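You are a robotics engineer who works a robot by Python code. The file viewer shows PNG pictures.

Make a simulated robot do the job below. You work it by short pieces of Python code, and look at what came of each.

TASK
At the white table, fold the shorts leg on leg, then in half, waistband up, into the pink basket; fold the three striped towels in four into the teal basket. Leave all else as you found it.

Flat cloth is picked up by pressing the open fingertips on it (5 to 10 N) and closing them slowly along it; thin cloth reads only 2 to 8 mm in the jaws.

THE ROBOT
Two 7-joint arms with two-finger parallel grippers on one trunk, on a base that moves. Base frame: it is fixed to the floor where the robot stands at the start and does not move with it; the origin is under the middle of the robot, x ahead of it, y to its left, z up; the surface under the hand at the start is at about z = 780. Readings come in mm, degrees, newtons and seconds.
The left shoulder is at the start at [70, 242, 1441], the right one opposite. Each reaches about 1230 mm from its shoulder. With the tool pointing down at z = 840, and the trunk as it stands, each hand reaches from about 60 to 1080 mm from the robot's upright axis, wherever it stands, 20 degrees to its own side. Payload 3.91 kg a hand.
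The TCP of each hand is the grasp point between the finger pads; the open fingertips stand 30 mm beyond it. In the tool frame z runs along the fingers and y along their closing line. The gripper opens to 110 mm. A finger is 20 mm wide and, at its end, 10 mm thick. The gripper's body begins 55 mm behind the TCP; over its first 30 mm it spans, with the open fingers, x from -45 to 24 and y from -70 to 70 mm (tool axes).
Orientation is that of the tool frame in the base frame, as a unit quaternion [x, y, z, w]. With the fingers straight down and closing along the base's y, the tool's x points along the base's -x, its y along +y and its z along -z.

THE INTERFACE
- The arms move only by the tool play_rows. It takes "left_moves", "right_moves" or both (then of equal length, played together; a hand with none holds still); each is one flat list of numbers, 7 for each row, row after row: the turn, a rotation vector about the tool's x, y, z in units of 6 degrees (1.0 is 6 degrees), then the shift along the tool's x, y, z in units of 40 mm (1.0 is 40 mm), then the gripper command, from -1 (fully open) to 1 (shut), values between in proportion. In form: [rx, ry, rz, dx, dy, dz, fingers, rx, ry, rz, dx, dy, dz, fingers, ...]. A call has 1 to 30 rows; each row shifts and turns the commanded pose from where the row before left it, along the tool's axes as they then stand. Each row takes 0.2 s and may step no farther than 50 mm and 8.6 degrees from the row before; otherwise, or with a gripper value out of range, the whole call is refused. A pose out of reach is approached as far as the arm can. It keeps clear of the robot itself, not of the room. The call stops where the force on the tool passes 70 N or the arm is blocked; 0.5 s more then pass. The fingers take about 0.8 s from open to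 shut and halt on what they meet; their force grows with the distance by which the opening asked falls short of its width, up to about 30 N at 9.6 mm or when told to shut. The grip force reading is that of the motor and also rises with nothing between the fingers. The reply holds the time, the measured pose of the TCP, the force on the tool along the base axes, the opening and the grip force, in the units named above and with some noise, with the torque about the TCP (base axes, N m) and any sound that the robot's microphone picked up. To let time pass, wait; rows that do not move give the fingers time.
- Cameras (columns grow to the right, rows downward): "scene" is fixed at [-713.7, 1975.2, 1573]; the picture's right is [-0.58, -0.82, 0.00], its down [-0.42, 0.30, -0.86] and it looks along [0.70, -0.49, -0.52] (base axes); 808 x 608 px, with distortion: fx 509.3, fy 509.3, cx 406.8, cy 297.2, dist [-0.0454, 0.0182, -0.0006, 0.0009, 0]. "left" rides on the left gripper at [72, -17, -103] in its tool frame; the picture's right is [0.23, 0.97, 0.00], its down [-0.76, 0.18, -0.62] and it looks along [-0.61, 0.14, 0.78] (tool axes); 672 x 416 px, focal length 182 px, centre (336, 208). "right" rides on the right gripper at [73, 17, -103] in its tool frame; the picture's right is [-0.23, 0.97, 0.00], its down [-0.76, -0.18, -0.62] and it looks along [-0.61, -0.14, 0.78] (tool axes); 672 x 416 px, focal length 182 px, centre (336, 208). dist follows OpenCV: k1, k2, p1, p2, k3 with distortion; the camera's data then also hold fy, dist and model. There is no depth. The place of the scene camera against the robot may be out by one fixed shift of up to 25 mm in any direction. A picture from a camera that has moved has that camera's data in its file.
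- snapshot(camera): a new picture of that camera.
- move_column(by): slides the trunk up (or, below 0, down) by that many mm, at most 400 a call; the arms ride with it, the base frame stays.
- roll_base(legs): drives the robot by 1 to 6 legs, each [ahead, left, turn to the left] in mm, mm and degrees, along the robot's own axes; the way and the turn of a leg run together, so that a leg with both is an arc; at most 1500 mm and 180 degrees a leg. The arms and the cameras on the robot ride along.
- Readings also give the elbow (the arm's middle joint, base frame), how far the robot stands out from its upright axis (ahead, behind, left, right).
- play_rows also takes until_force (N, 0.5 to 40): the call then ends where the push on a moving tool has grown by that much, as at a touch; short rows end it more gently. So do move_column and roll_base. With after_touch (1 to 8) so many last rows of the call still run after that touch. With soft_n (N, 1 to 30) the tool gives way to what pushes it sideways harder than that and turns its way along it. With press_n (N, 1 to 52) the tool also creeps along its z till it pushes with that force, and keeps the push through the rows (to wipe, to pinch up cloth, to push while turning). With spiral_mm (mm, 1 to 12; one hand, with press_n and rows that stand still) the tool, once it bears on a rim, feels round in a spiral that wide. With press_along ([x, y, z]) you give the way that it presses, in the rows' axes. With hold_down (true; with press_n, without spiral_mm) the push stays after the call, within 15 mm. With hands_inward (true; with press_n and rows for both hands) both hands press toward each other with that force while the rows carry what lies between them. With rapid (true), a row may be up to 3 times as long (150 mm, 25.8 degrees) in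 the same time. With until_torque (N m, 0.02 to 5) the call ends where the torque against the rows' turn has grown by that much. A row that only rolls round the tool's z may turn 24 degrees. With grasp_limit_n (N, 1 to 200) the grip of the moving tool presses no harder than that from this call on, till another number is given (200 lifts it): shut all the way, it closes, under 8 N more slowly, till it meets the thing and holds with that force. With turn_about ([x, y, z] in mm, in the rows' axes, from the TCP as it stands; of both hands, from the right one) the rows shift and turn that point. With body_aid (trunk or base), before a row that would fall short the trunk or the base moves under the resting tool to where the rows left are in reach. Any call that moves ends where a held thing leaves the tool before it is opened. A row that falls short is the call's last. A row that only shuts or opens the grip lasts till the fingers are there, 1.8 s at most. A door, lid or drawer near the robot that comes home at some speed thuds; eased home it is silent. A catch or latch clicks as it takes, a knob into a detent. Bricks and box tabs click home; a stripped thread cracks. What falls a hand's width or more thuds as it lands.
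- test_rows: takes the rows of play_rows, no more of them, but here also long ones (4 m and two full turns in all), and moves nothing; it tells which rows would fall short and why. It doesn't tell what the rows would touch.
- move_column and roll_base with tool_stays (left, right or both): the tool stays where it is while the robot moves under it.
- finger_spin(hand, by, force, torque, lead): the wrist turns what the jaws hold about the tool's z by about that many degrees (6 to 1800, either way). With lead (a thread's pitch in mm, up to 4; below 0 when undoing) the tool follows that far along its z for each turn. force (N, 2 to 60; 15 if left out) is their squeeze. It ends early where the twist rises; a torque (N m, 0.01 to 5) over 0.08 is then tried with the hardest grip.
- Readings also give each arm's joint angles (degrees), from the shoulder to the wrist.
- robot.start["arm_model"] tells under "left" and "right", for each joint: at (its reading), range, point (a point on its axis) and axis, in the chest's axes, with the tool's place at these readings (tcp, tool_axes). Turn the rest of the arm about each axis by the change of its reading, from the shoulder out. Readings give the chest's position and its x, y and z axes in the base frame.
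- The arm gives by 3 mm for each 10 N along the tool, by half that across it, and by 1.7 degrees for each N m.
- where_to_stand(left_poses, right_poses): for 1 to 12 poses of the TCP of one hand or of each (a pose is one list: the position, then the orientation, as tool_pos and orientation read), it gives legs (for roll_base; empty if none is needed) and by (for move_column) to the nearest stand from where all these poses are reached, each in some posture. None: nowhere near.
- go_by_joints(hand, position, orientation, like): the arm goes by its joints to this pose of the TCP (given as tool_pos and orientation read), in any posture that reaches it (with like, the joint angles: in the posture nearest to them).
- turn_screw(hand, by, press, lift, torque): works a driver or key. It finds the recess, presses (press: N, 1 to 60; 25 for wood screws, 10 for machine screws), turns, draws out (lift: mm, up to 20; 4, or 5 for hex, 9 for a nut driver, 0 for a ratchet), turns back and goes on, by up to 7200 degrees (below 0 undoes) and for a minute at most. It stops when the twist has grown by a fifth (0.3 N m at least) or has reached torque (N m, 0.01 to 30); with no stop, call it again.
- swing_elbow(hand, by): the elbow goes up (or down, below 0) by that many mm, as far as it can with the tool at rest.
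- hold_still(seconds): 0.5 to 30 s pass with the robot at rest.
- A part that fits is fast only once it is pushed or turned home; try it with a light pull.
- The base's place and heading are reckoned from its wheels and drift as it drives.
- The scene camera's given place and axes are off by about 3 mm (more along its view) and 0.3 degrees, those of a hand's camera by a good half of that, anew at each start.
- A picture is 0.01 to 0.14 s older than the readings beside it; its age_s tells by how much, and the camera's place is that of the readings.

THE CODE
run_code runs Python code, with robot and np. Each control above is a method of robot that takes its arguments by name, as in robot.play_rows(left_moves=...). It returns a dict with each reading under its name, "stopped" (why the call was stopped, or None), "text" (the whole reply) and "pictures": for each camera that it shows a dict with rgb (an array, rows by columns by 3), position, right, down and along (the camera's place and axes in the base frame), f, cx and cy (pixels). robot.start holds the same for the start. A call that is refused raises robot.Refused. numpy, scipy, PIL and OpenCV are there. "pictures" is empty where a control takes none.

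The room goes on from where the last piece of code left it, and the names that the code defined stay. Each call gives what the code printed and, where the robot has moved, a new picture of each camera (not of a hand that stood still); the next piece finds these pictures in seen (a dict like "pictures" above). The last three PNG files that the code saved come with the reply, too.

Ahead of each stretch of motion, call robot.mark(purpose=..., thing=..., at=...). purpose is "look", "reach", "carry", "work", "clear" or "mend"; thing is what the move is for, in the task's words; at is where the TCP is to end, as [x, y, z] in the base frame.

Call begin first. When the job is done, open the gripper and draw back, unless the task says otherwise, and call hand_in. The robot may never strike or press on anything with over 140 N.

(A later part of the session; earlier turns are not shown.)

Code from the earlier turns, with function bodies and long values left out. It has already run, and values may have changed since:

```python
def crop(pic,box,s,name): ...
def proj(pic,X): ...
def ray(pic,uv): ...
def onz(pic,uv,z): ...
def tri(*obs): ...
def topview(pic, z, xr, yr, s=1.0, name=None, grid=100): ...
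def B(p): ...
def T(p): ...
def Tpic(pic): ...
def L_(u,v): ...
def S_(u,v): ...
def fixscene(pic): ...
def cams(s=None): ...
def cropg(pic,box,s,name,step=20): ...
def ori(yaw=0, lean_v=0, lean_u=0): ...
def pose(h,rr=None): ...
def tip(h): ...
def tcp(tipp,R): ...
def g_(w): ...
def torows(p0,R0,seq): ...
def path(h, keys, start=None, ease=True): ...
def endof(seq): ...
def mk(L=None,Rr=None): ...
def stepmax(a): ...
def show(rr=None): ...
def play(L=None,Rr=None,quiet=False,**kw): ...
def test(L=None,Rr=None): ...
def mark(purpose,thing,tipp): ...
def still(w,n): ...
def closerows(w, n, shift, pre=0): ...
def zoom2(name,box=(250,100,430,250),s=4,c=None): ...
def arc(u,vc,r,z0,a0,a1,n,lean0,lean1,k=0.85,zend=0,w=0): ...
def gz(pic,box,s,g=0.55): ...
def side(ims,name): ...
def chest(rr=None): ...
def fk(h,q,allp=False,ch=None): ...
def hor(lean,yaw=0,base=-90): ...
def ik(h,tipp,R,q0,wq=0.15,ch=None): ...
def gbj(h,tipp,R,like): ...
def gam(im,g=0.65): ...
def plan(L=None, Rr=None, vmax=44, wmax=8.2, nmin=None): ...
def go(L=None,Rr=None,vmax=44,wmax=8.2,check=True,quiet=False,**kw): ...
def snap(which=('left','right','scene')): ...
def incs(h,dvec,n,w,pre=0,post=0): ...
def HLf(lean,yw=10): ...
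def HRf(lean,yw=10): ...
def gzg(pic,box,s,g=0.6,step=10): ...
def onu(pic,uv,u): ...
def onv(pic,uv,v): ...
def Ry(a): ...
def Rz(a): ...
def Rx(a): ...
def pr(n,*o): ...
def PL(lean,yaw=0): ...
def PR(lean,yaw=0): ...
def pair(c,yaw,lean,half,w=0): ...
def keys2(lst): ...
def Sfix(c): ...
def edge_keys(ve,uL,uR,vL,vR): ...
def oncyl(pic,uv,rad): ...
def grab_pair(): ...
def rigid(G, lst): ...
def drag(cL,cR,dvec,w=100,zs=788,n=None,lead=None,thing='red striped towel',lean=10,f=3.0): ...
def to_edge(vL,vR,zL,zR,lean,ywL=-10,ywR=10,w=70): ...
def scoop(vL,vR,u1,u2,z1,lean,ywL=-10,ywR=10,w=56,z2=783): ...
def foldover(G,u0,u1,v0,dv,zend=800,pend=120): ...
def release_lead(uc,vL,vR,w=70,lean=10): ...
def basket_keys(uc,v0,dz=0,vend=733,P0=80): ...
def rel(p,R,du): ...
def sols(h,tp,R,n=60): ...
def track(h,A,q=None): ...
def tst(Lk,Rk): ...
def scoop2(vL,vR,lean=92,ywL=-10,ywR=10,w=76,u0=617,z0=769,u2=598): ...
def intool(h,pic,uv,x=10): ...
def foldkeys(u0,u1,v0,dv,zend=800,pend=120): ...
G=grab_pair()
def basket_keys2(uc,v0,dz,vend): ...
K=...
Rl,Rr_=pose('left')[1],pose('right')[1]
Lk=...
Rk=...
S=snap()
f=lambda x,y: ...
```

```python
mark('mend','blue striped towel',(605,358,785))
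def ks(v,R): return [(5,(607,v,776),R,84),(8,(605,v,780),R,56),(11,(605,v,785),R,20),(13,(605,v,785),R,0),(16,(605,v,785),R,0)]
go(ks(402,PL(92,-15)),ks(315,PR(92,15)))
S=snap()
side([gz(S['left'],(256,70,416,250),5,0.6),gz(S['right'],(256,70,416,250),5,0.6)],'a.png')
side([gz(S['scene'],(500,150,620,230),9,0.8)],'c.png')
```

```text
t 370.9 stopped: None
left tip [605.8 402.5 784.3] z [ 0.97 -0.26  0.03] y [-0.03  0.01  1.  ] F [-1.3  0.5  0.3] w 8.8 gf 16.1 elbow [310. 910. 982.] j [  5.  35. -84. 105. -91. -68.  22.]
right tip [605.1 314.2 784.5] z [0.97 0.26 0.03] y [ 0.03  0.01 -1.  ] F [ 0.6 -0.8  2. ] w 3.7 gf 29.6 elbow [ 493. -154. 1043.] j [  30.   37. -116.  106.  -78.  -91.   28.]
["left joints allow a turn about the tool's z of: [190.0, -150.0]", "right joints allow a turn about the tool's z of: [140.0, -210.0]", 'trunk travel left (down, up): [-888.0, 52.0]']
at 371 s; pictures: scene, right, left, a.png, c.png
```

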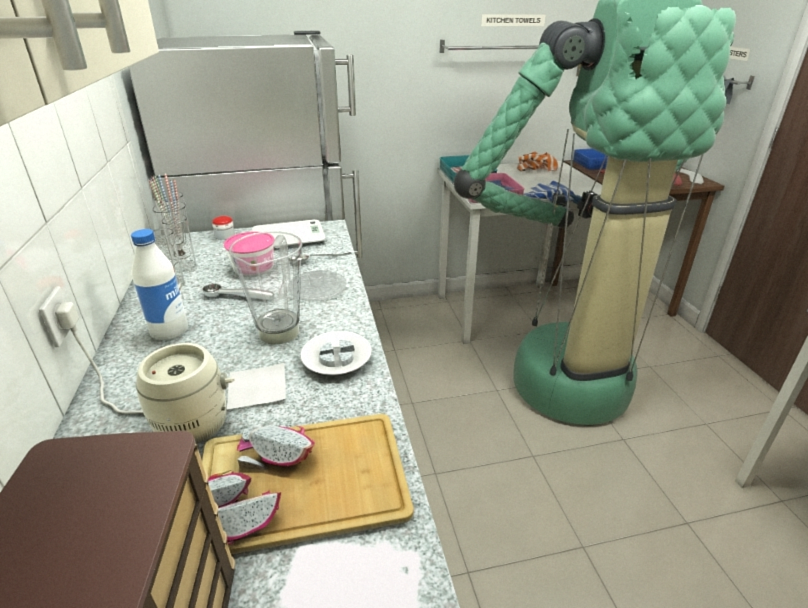

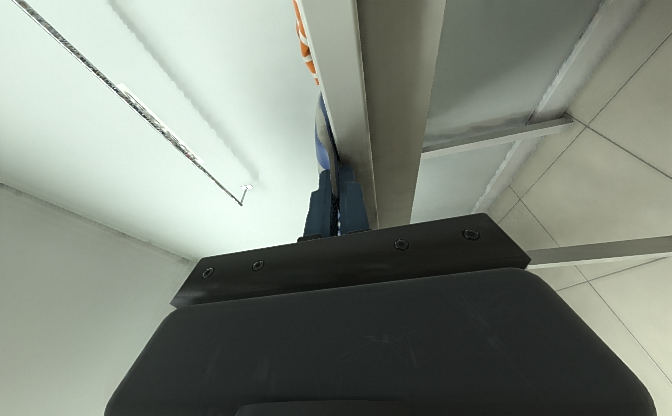

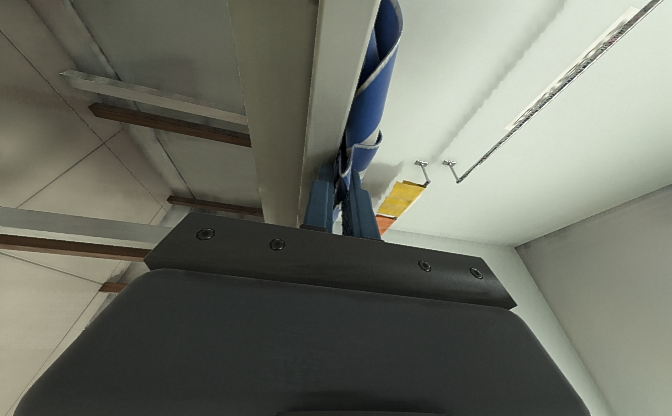

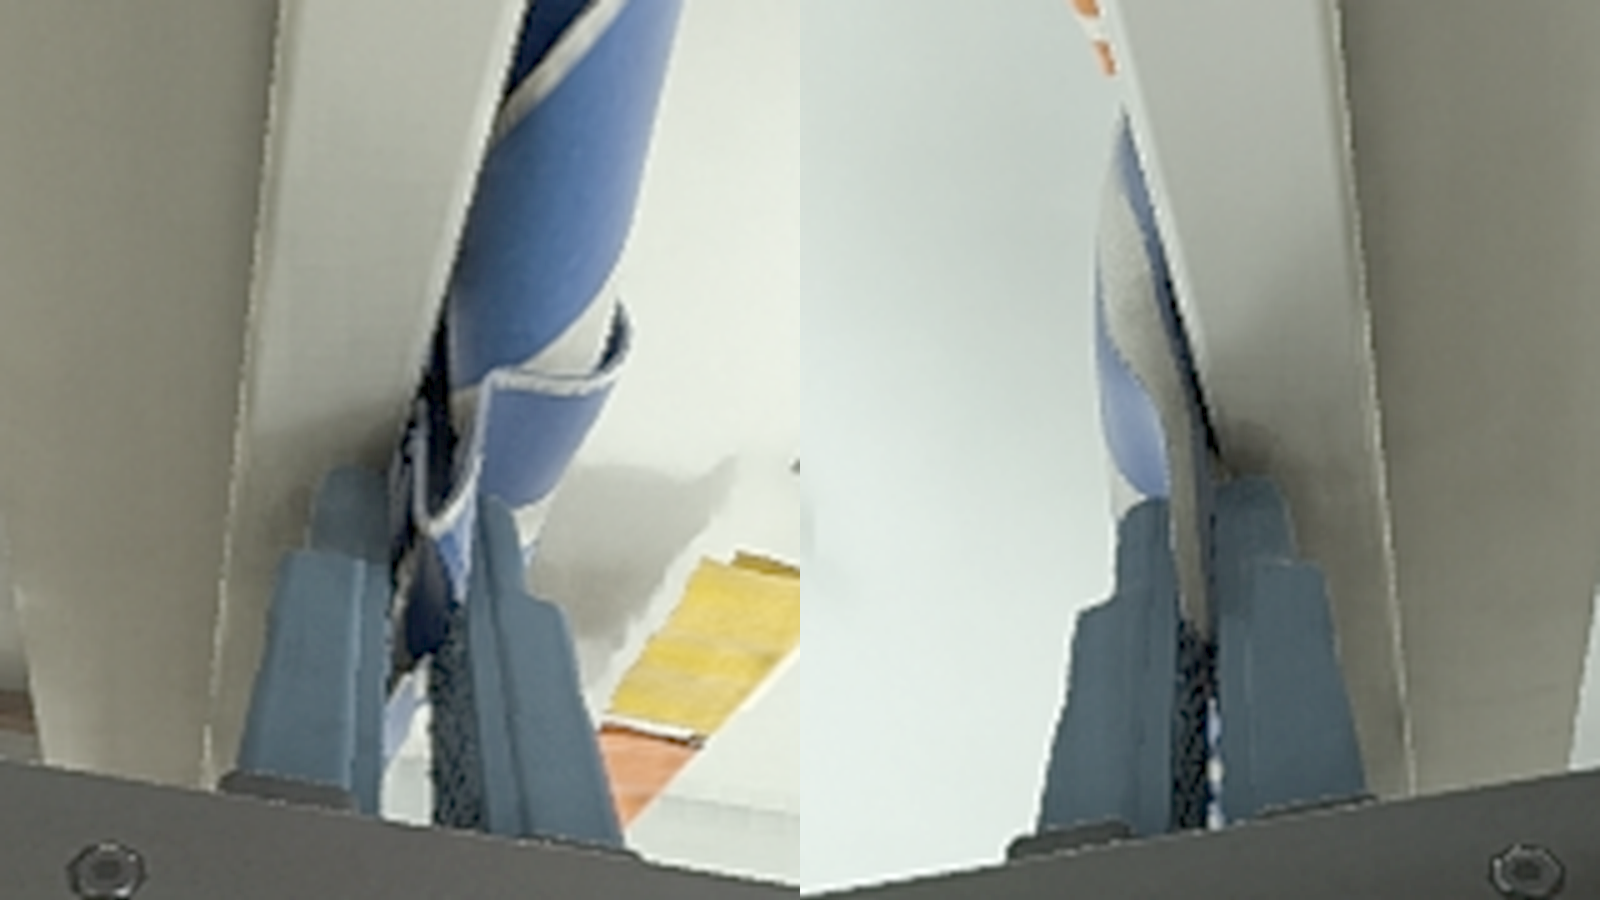

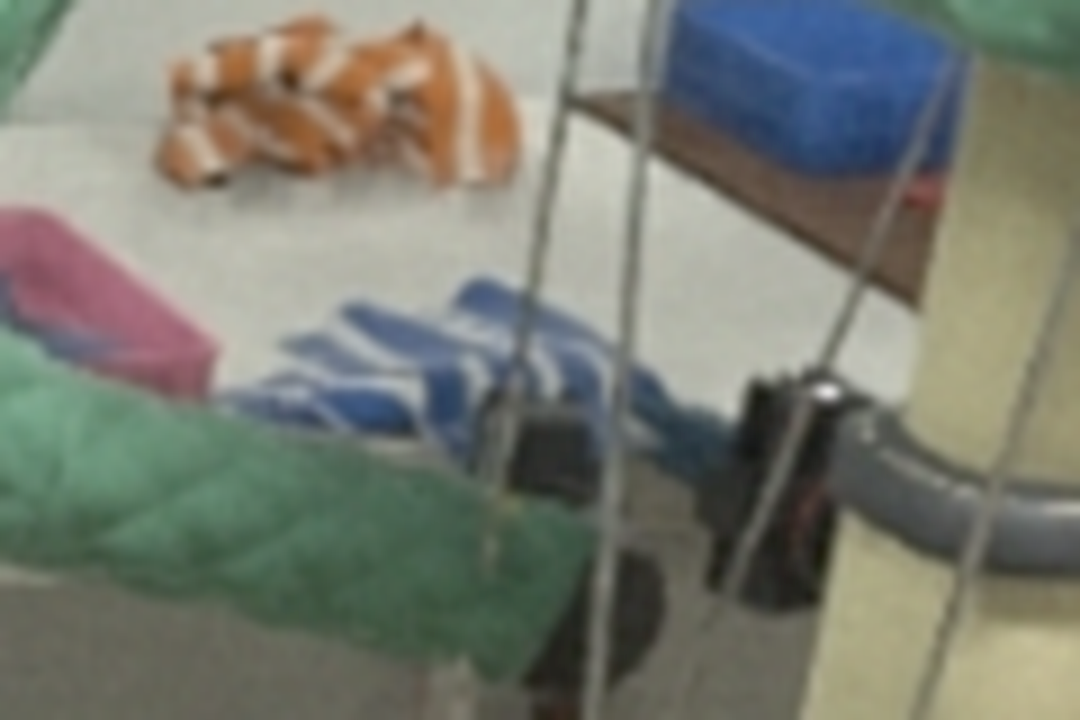

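```python
G=grab_pair();c0=(tip('left')+tip('right'))/2
mark('mend','blue striped towel',(780,430,1045))
go(*rigid(G,[(4,(612,360,845),0,24,0),(9,(660,372,945),0,56,0),(14,(725,400,1020),0,80,0),(18,(780,430,1045),0,86,0)]))
S=snap()
side([gz(S['left'],(236,40,436,260),4,0.6),gz(S['right'],(236,40,436,260),4,0.6)],'a.png')
side([gz(S['scene'],(490,100,600,200),10,0.8)],'c.png')
```

```text
t 375.7 stopped: None
left tip [ 778.8  473.5 1045.5] z [ 0.1  -0.25 -0.96] y [0.99 0.01 0.11] F [-0.   0.1 -0.5] w 5.4 gf 6.1 elbow [ 538.  955. 1103.] j [ 36.  40. -52. 129.  56. -95. -23.]
right tip [ 780.3  389.  1045.2] z [ 0.1   0.25 -0.96] y [-0.99  0.01 -0.1 ] F [-0.  -0.2  0.3] w 3.7 gf 29.7 elbow [ 691. -164. 1268.] j [ 66.  39. -87. 126.  62. -76.  -2.]
["left joints allow a turn about the tool's z of: [160.0, -210.0]", "right joints allow a turn about the tool's z of: [200.0, -200.0]", 'trunk travel left (down, up): [-888.0, 52.0]']
at 376 s; pictures: scene, right, left, a.png, c.png
```

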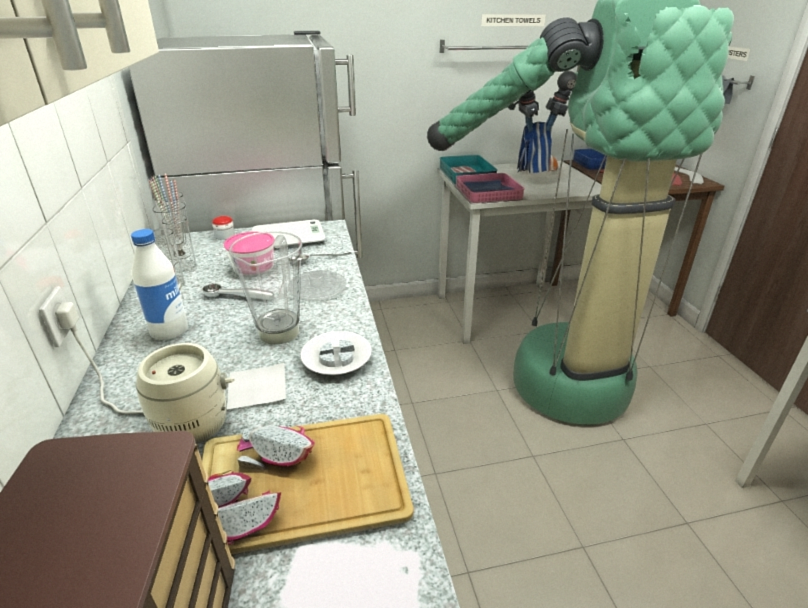

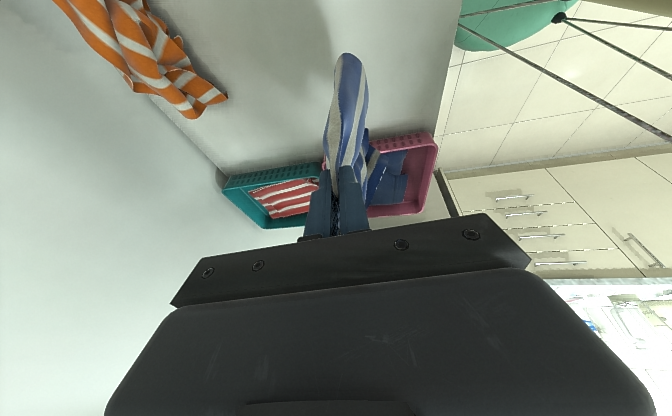

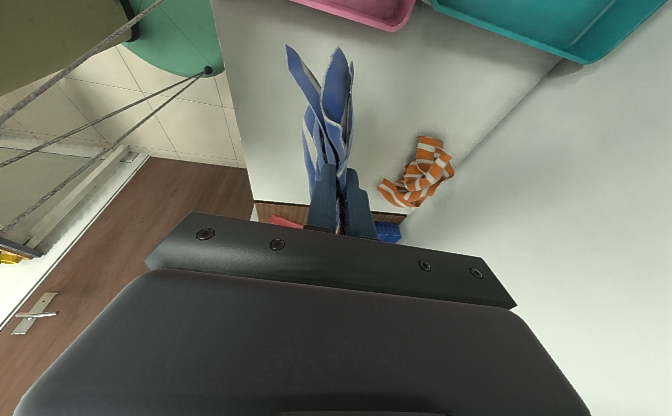

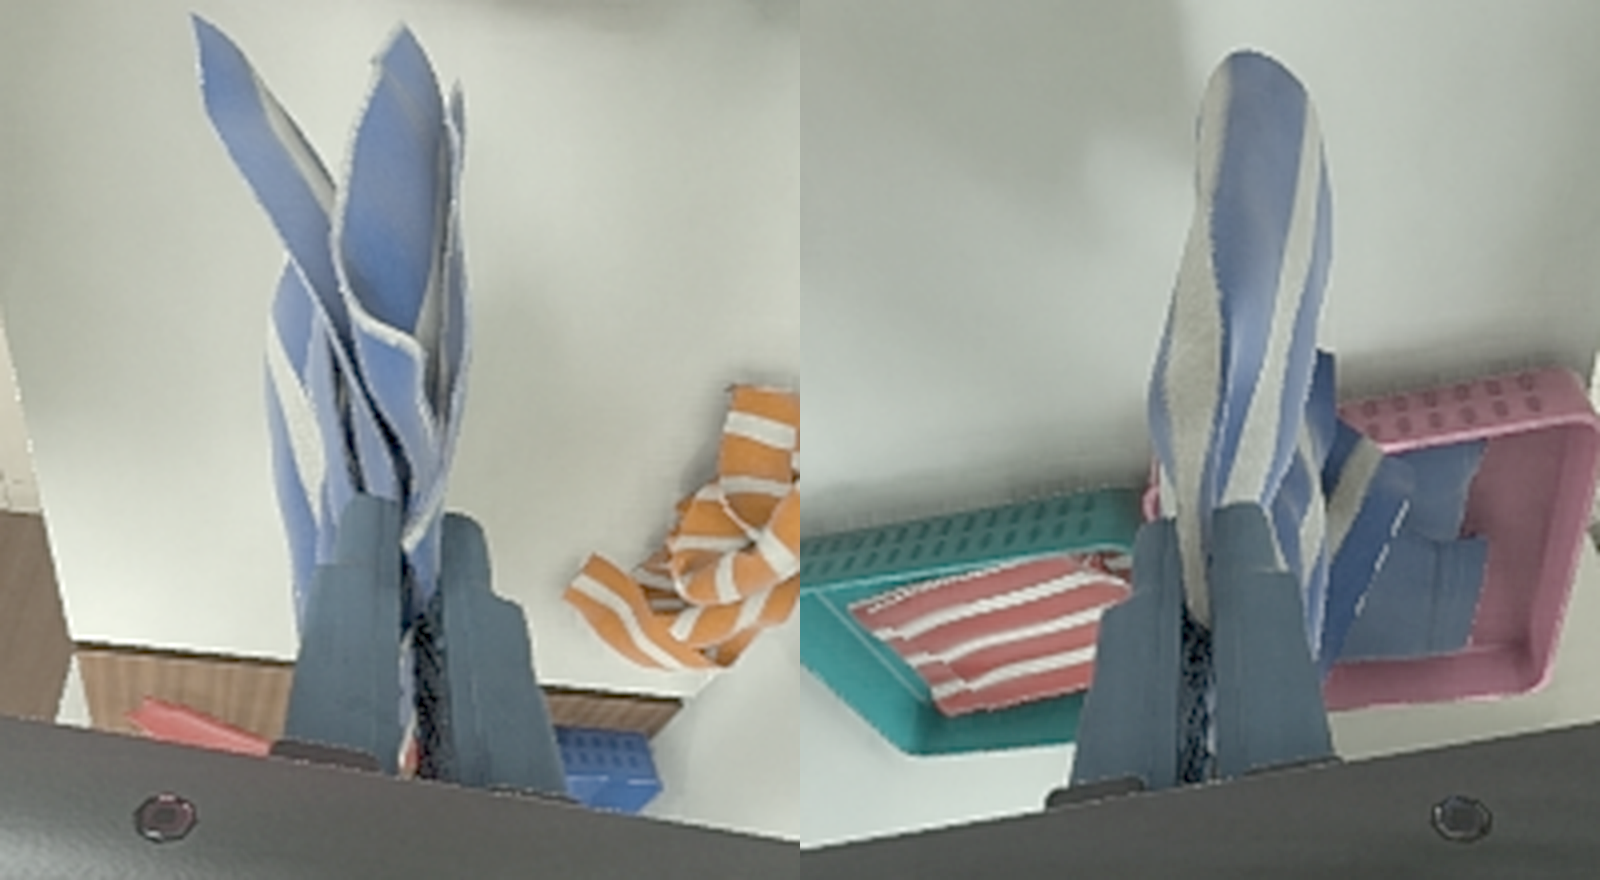

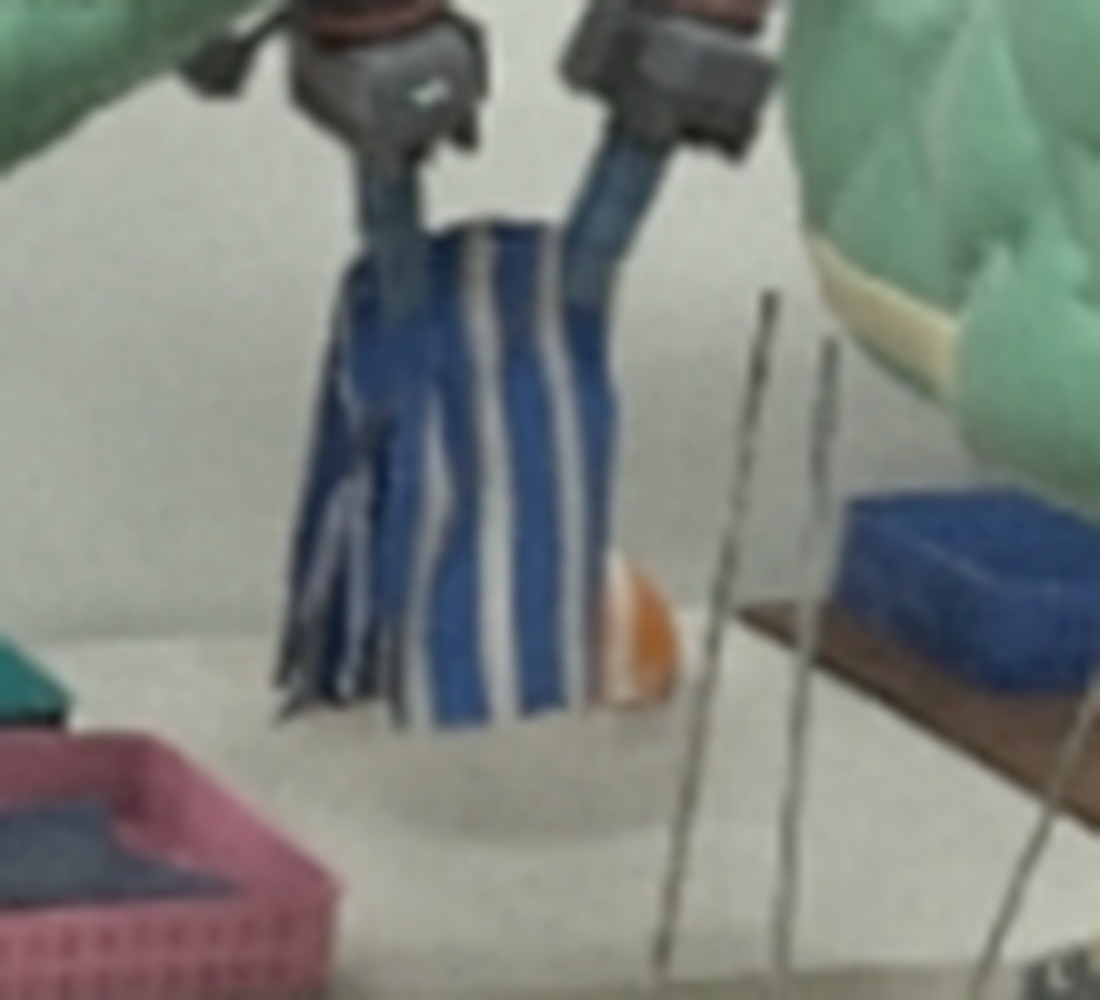

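```python
S=snap()
f=lambda x,y:(236+x/4,40+y/4)
for n,uv in (('A',f(193,14)),('B',f(403,22)),('C',f(457,80)),('D',f(290,255))):
    for z in (840,850,860):
        X=onz(S['left'],uv,z);print(n,X.round(),((proj(S['scene'],X)-[490,100])*10).round())
X=onz(S['right'],(236+(1245-800)/4,40+50/4),845);print('fold bottom',X.round(),((proj(S['scene'],X)-[490,100])*10).round())
side([gzg(S['left'],(270,30,380,200),7,0.6)],'a.png')
side([gz(S['scene'],(510,115,565,180),18,0.7)],'c.png')
```

```text
A [712. 500. 840.] [377. 799.]
A [713. 503. 850.] [374. 777.]
A [714. 505. 860.] [371. 756.]
B [779. 513. 840.] [293. 757.]
B [778. 515. 850.] [292. 737.]
B [777. 517. 860.] [291. 717.]
C [801. 502. 840.] [295. 741.]
C [799. 504. 850.] [294. 722.]
C [797. 507. 860.] [293. 703.]
D [750. 432. 840.] [475. 764.]
D [750. 437. 850.] [469. 744.]
D [750. 441. 860.] [463. 724.]
fold bottom [768. 358. 845.] [603. 732.]
at 376 s; pictures: a.png, c.png
```

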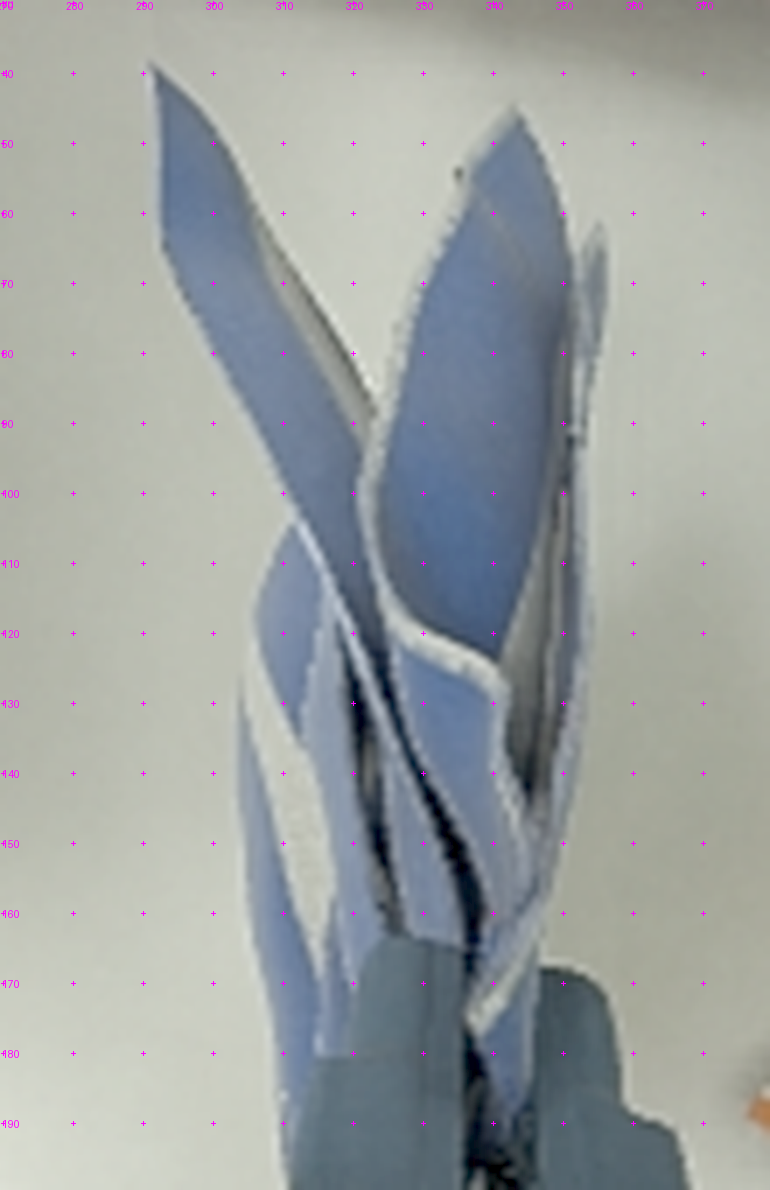

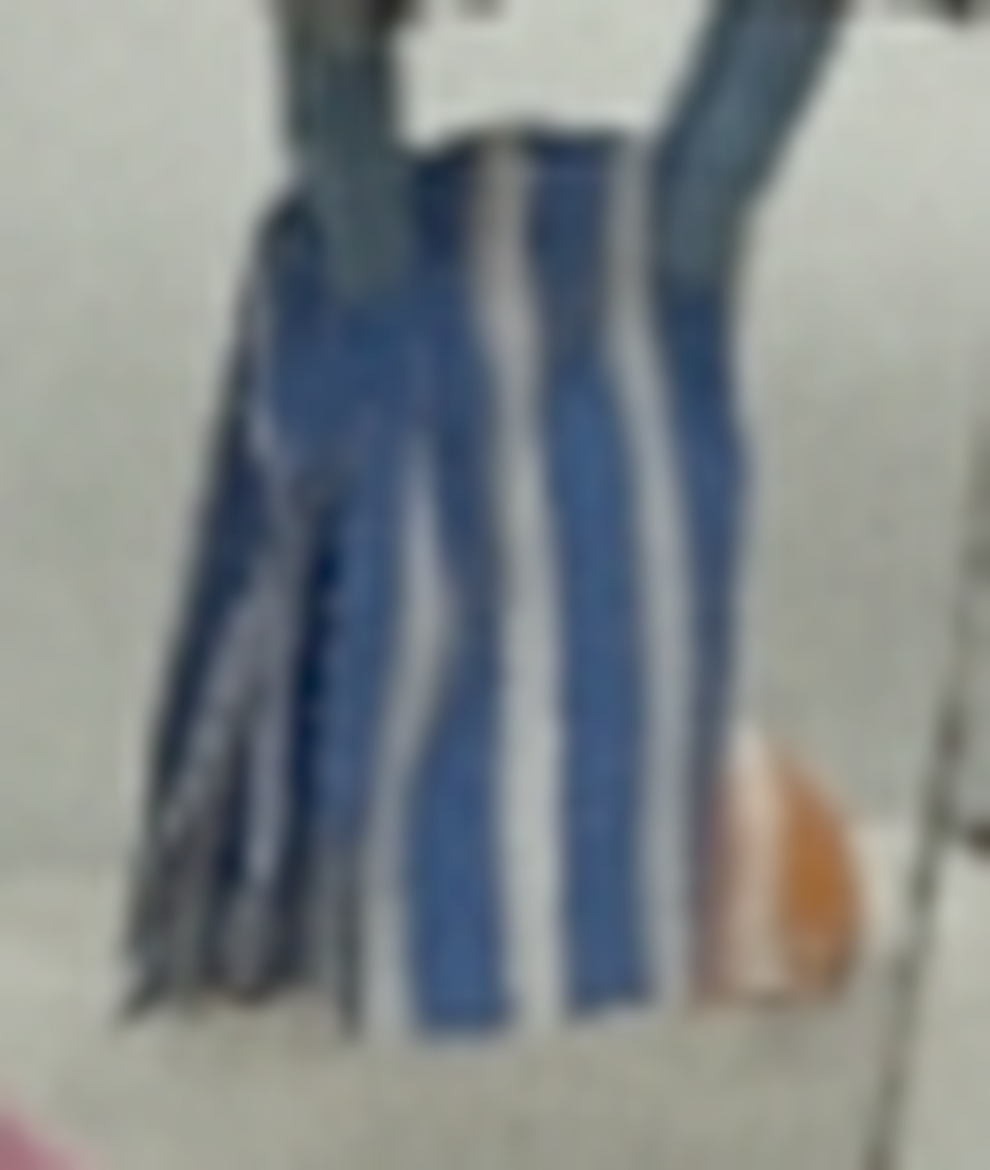

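```python
mark('carry','blue striped towel',(1088,685,812))
K=rigid(G,[(5,(785,560,1058),0,88,0),(10,(800,672,1050),0,90,0),(13,(845,685,1028),0,92,0),(16,(905,685,1010),0,94,0),(19,(965,685,972),0,95,0),(22,(1015,685,922),0,95,0),(25,(1058,685,864),0,93,0),(29,(1088,685,812),0,90,0)])
La,Ra=tst(*K)
go(*K)
S=snap()
side([gz(S['left'],(136,0,536,300),2,0.6),gz(S['right'],(136,0,536,300),2,0.6)],'a.png')
side([topview(S['left'],795,(860,1180),(550,800),2.5,grid=50),topview(S['right'],795,(860,1180),(550,800),2.5,grid=50)],'b.png')
side([gz(S['scene'],(430,120,540,210),9,0.8)],'c.png')
```

```text
29 every row is in reach
t 382.4 stopped: None
left tip [1087.3  729.1  809.7] z [ 0.02 -0.26 -0.97] y [1.   0.01 0.02] F [-0.1 -0.   1.5] w 5.4 gf 7.2 elbow [ 595.  913. 1116.] j [ 42.  34. -48.  66.  65. -77. -73.]
right tip [1089.5  640.4  811.2] z [ 0.03  0.25 -0.97] y [-1.    0.02 -0.03] F [0.  0.8 1.8] w 3.7 gf 30.3 elbow [ 749.  228. 1187.] j [ 61.  -4. -86.  44.  73. -61. -41.]
["left joints allow a turn about the tool's z of: [100.0, -290.0]", "right joints allow a turn about the tool's z of: [220.0, -130.0]", 'trunk travel left (down, up): [-888.0, 52.0]']
at 382 s; pictures: scene, right, left, a.png, b.png, c.png
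```

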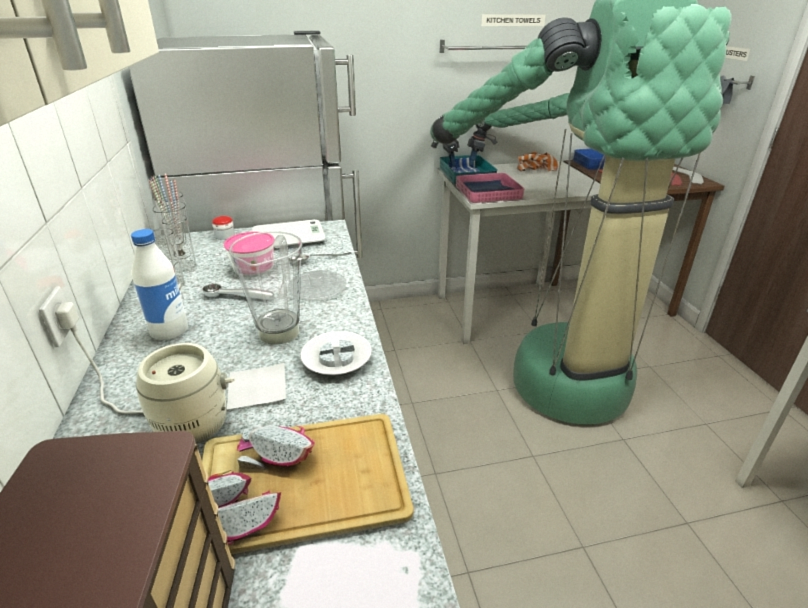

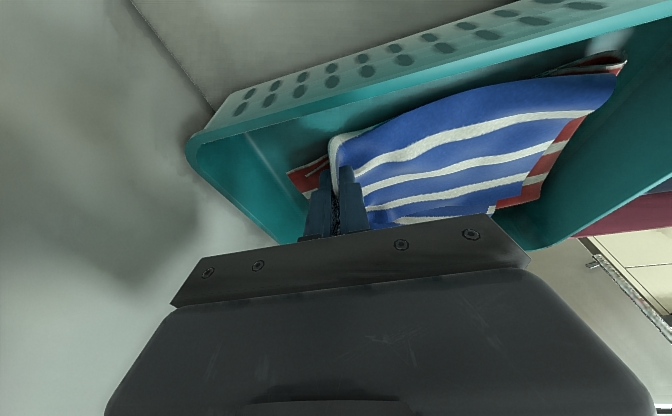

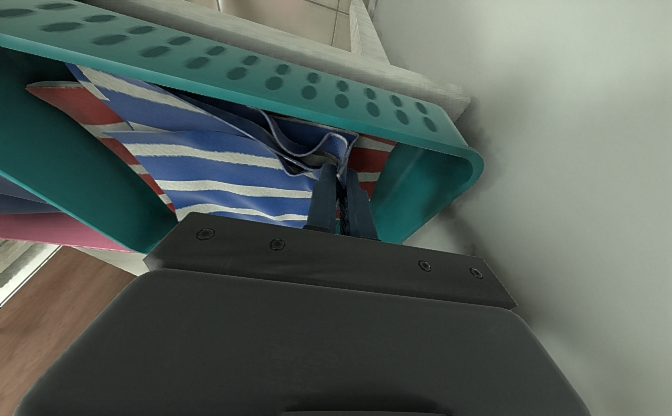

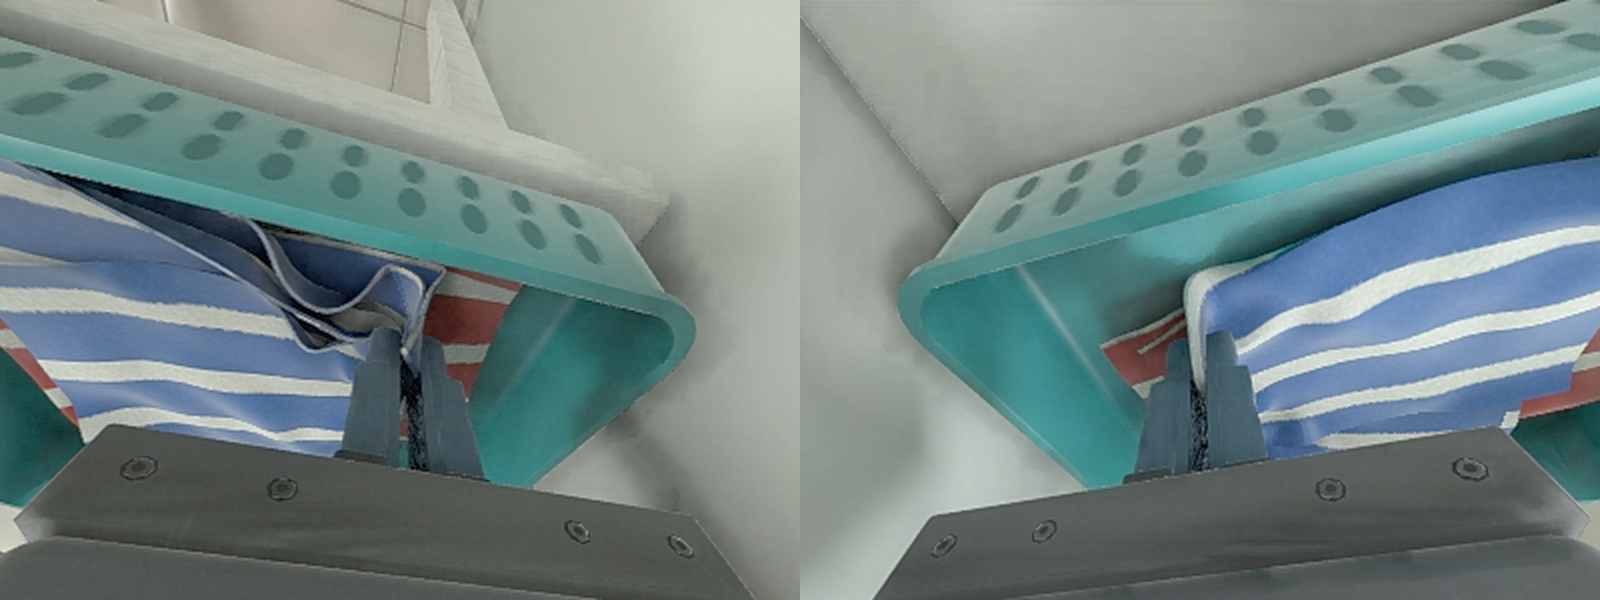

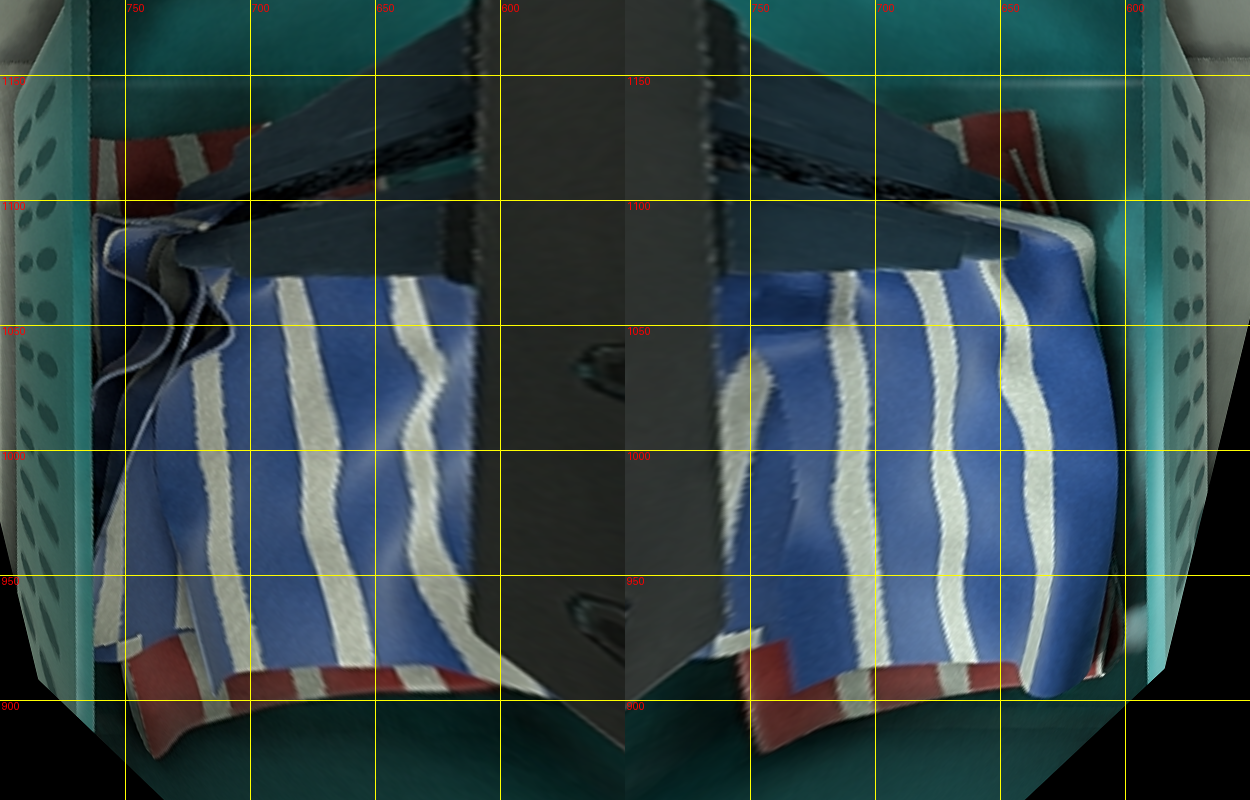

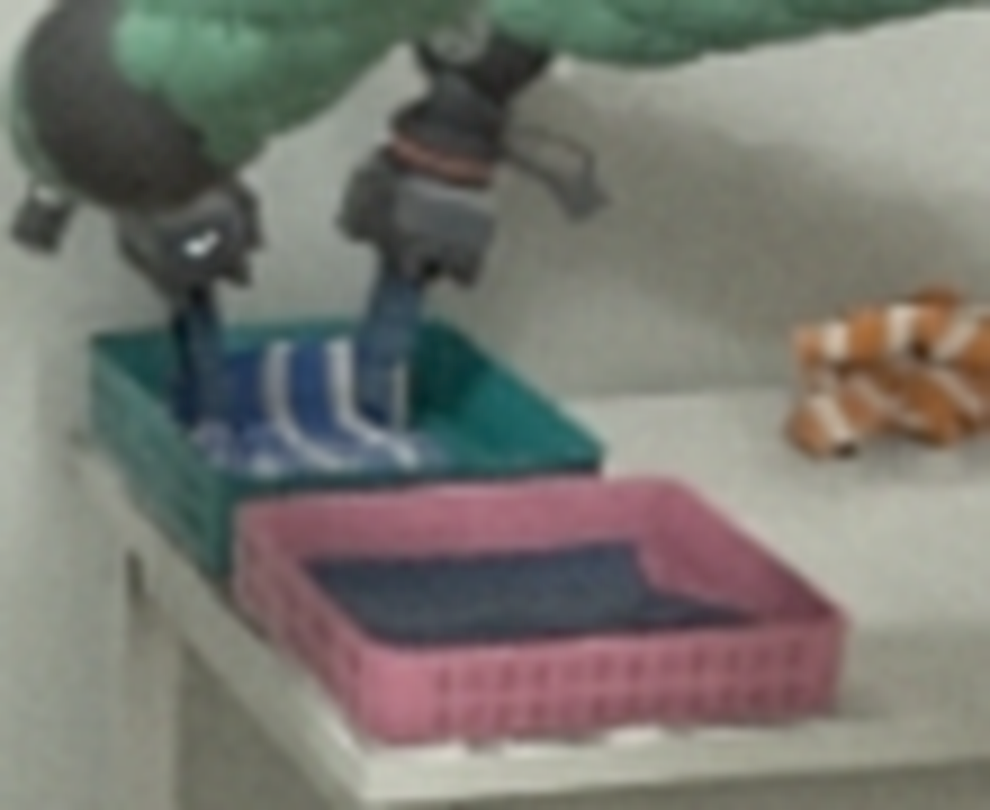

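```python
side([gzg(S['left'],(20,40,380,240),4,0.6,step=20)],'a.png')
side([gzg(S['right'],(280,30,640,240),4,0.6,step=20)],'b.png')
```

```text
at 382 s; pictures: a.png, b.png
```

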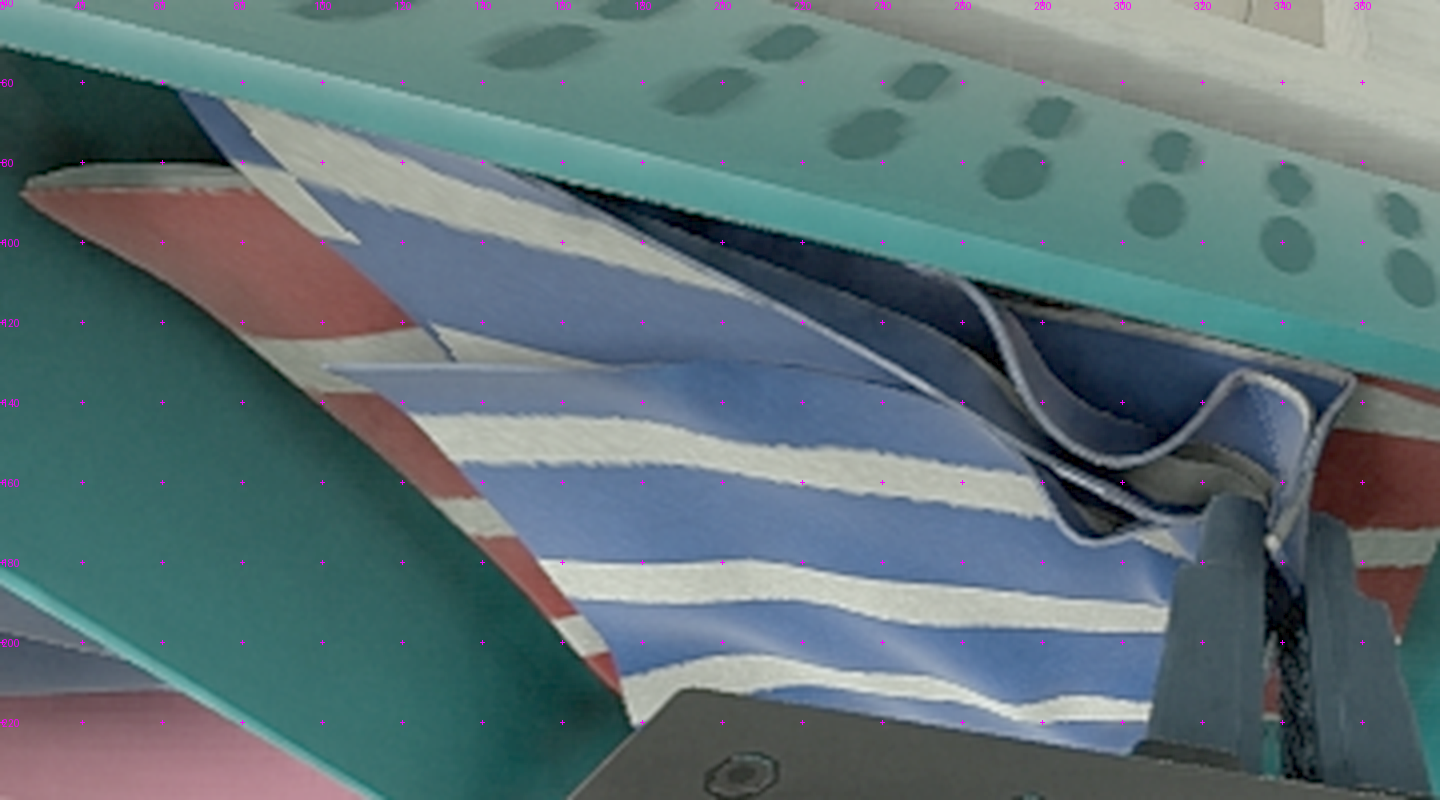

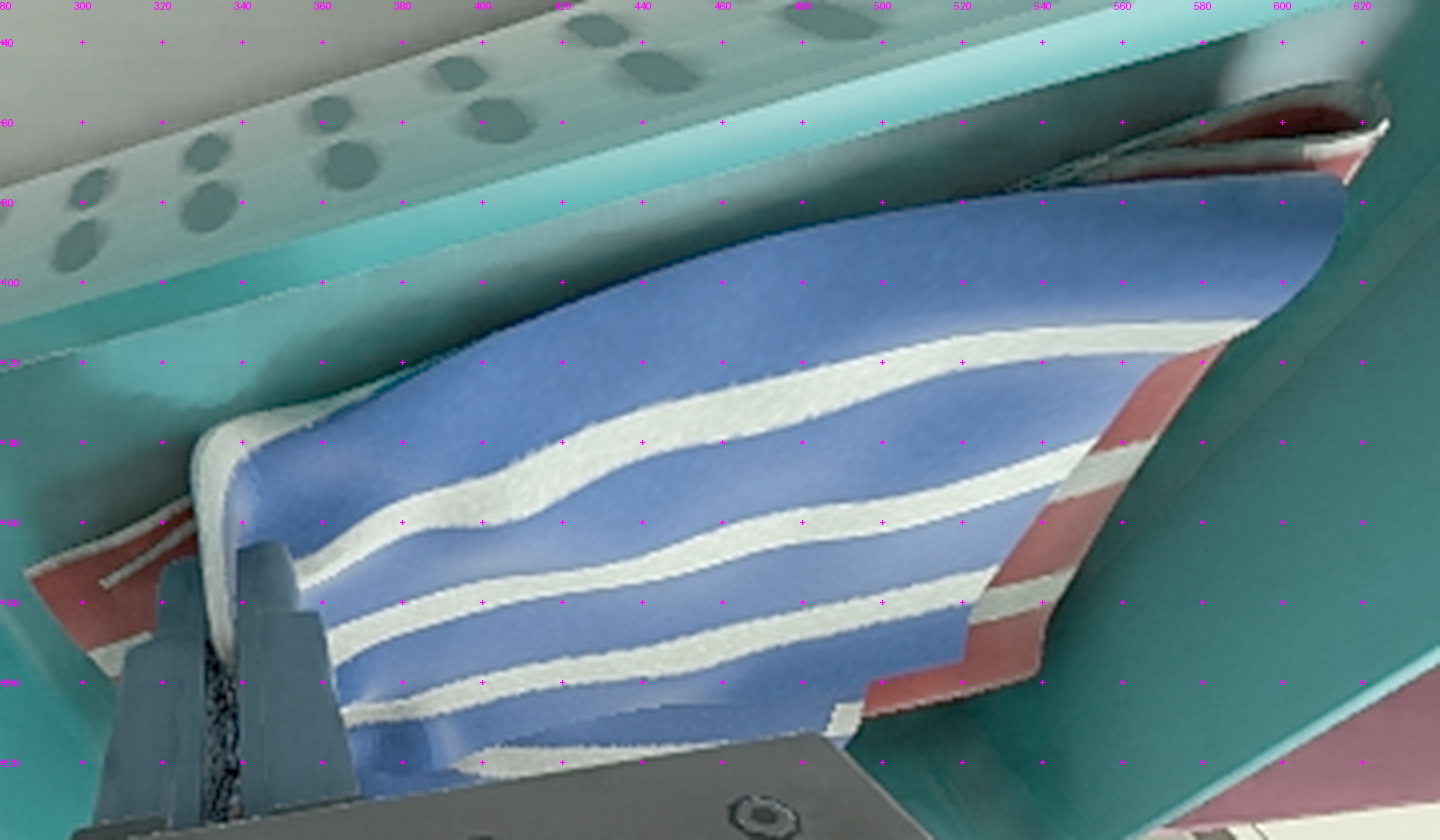

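```python
mark('clear','blue striped towel',(1020,682,935))
K=rigid(G,[(4,(1104,680,811),0,80,0),(6,(1106,680,813),0,79,22),(9,(1118,680,825),0,74,24),(12,(1120,680,862),0,72,28),(18,(1020,682,935),0,82,40)])
go(*K)
S=snap()
side([gz(S['left'],(176,0,496,260),3,0.6),gz(S['right'],(176,0,496,260),3,0.6)],'a.png')
side([topview(S['left'],797,(860,1180),(550,800),3,grid=50),topview(S['right'],797,(860,1180),(550,800),3,grid=50)],'b.png')
side([gz(S['scene'],(430,140,520,200),12,0.8)],'c.png')
```

```text
t 387.4 stopped: None
left tip [1019.   725.6  935.6] z [ 0.16 -0.25 -0.95] y [0.99 0.01 0.16] F [-0.4 -0.3  0. ] w 40.8 gf 0.1 elbow [ 526. 1003. 1148.] j [ 38.  46. -45.  92.  64. -77. -61.]
right tip [1018.7  636.3  936.5] z [ 0.17  0.26 -0.95] y [-0.99  0.02 -0.17] F [ 0.1 -0.1  0.9] w 40.8 gf 0.1 elbow [ 777.  120. 1229.] j [ 67.   7. -89.  76.  62. -65. -18.]
["left joints allow a turn about the tool's z of: [110.0, -280.0]", "right joints allow a turn about the tool's z of: [220.0, -160.0]", 'trunk travel left (down, up): [-888.0, 52.0]']
at 387 s; pictures: scene, right, left, a.png, b.png, c.png
```

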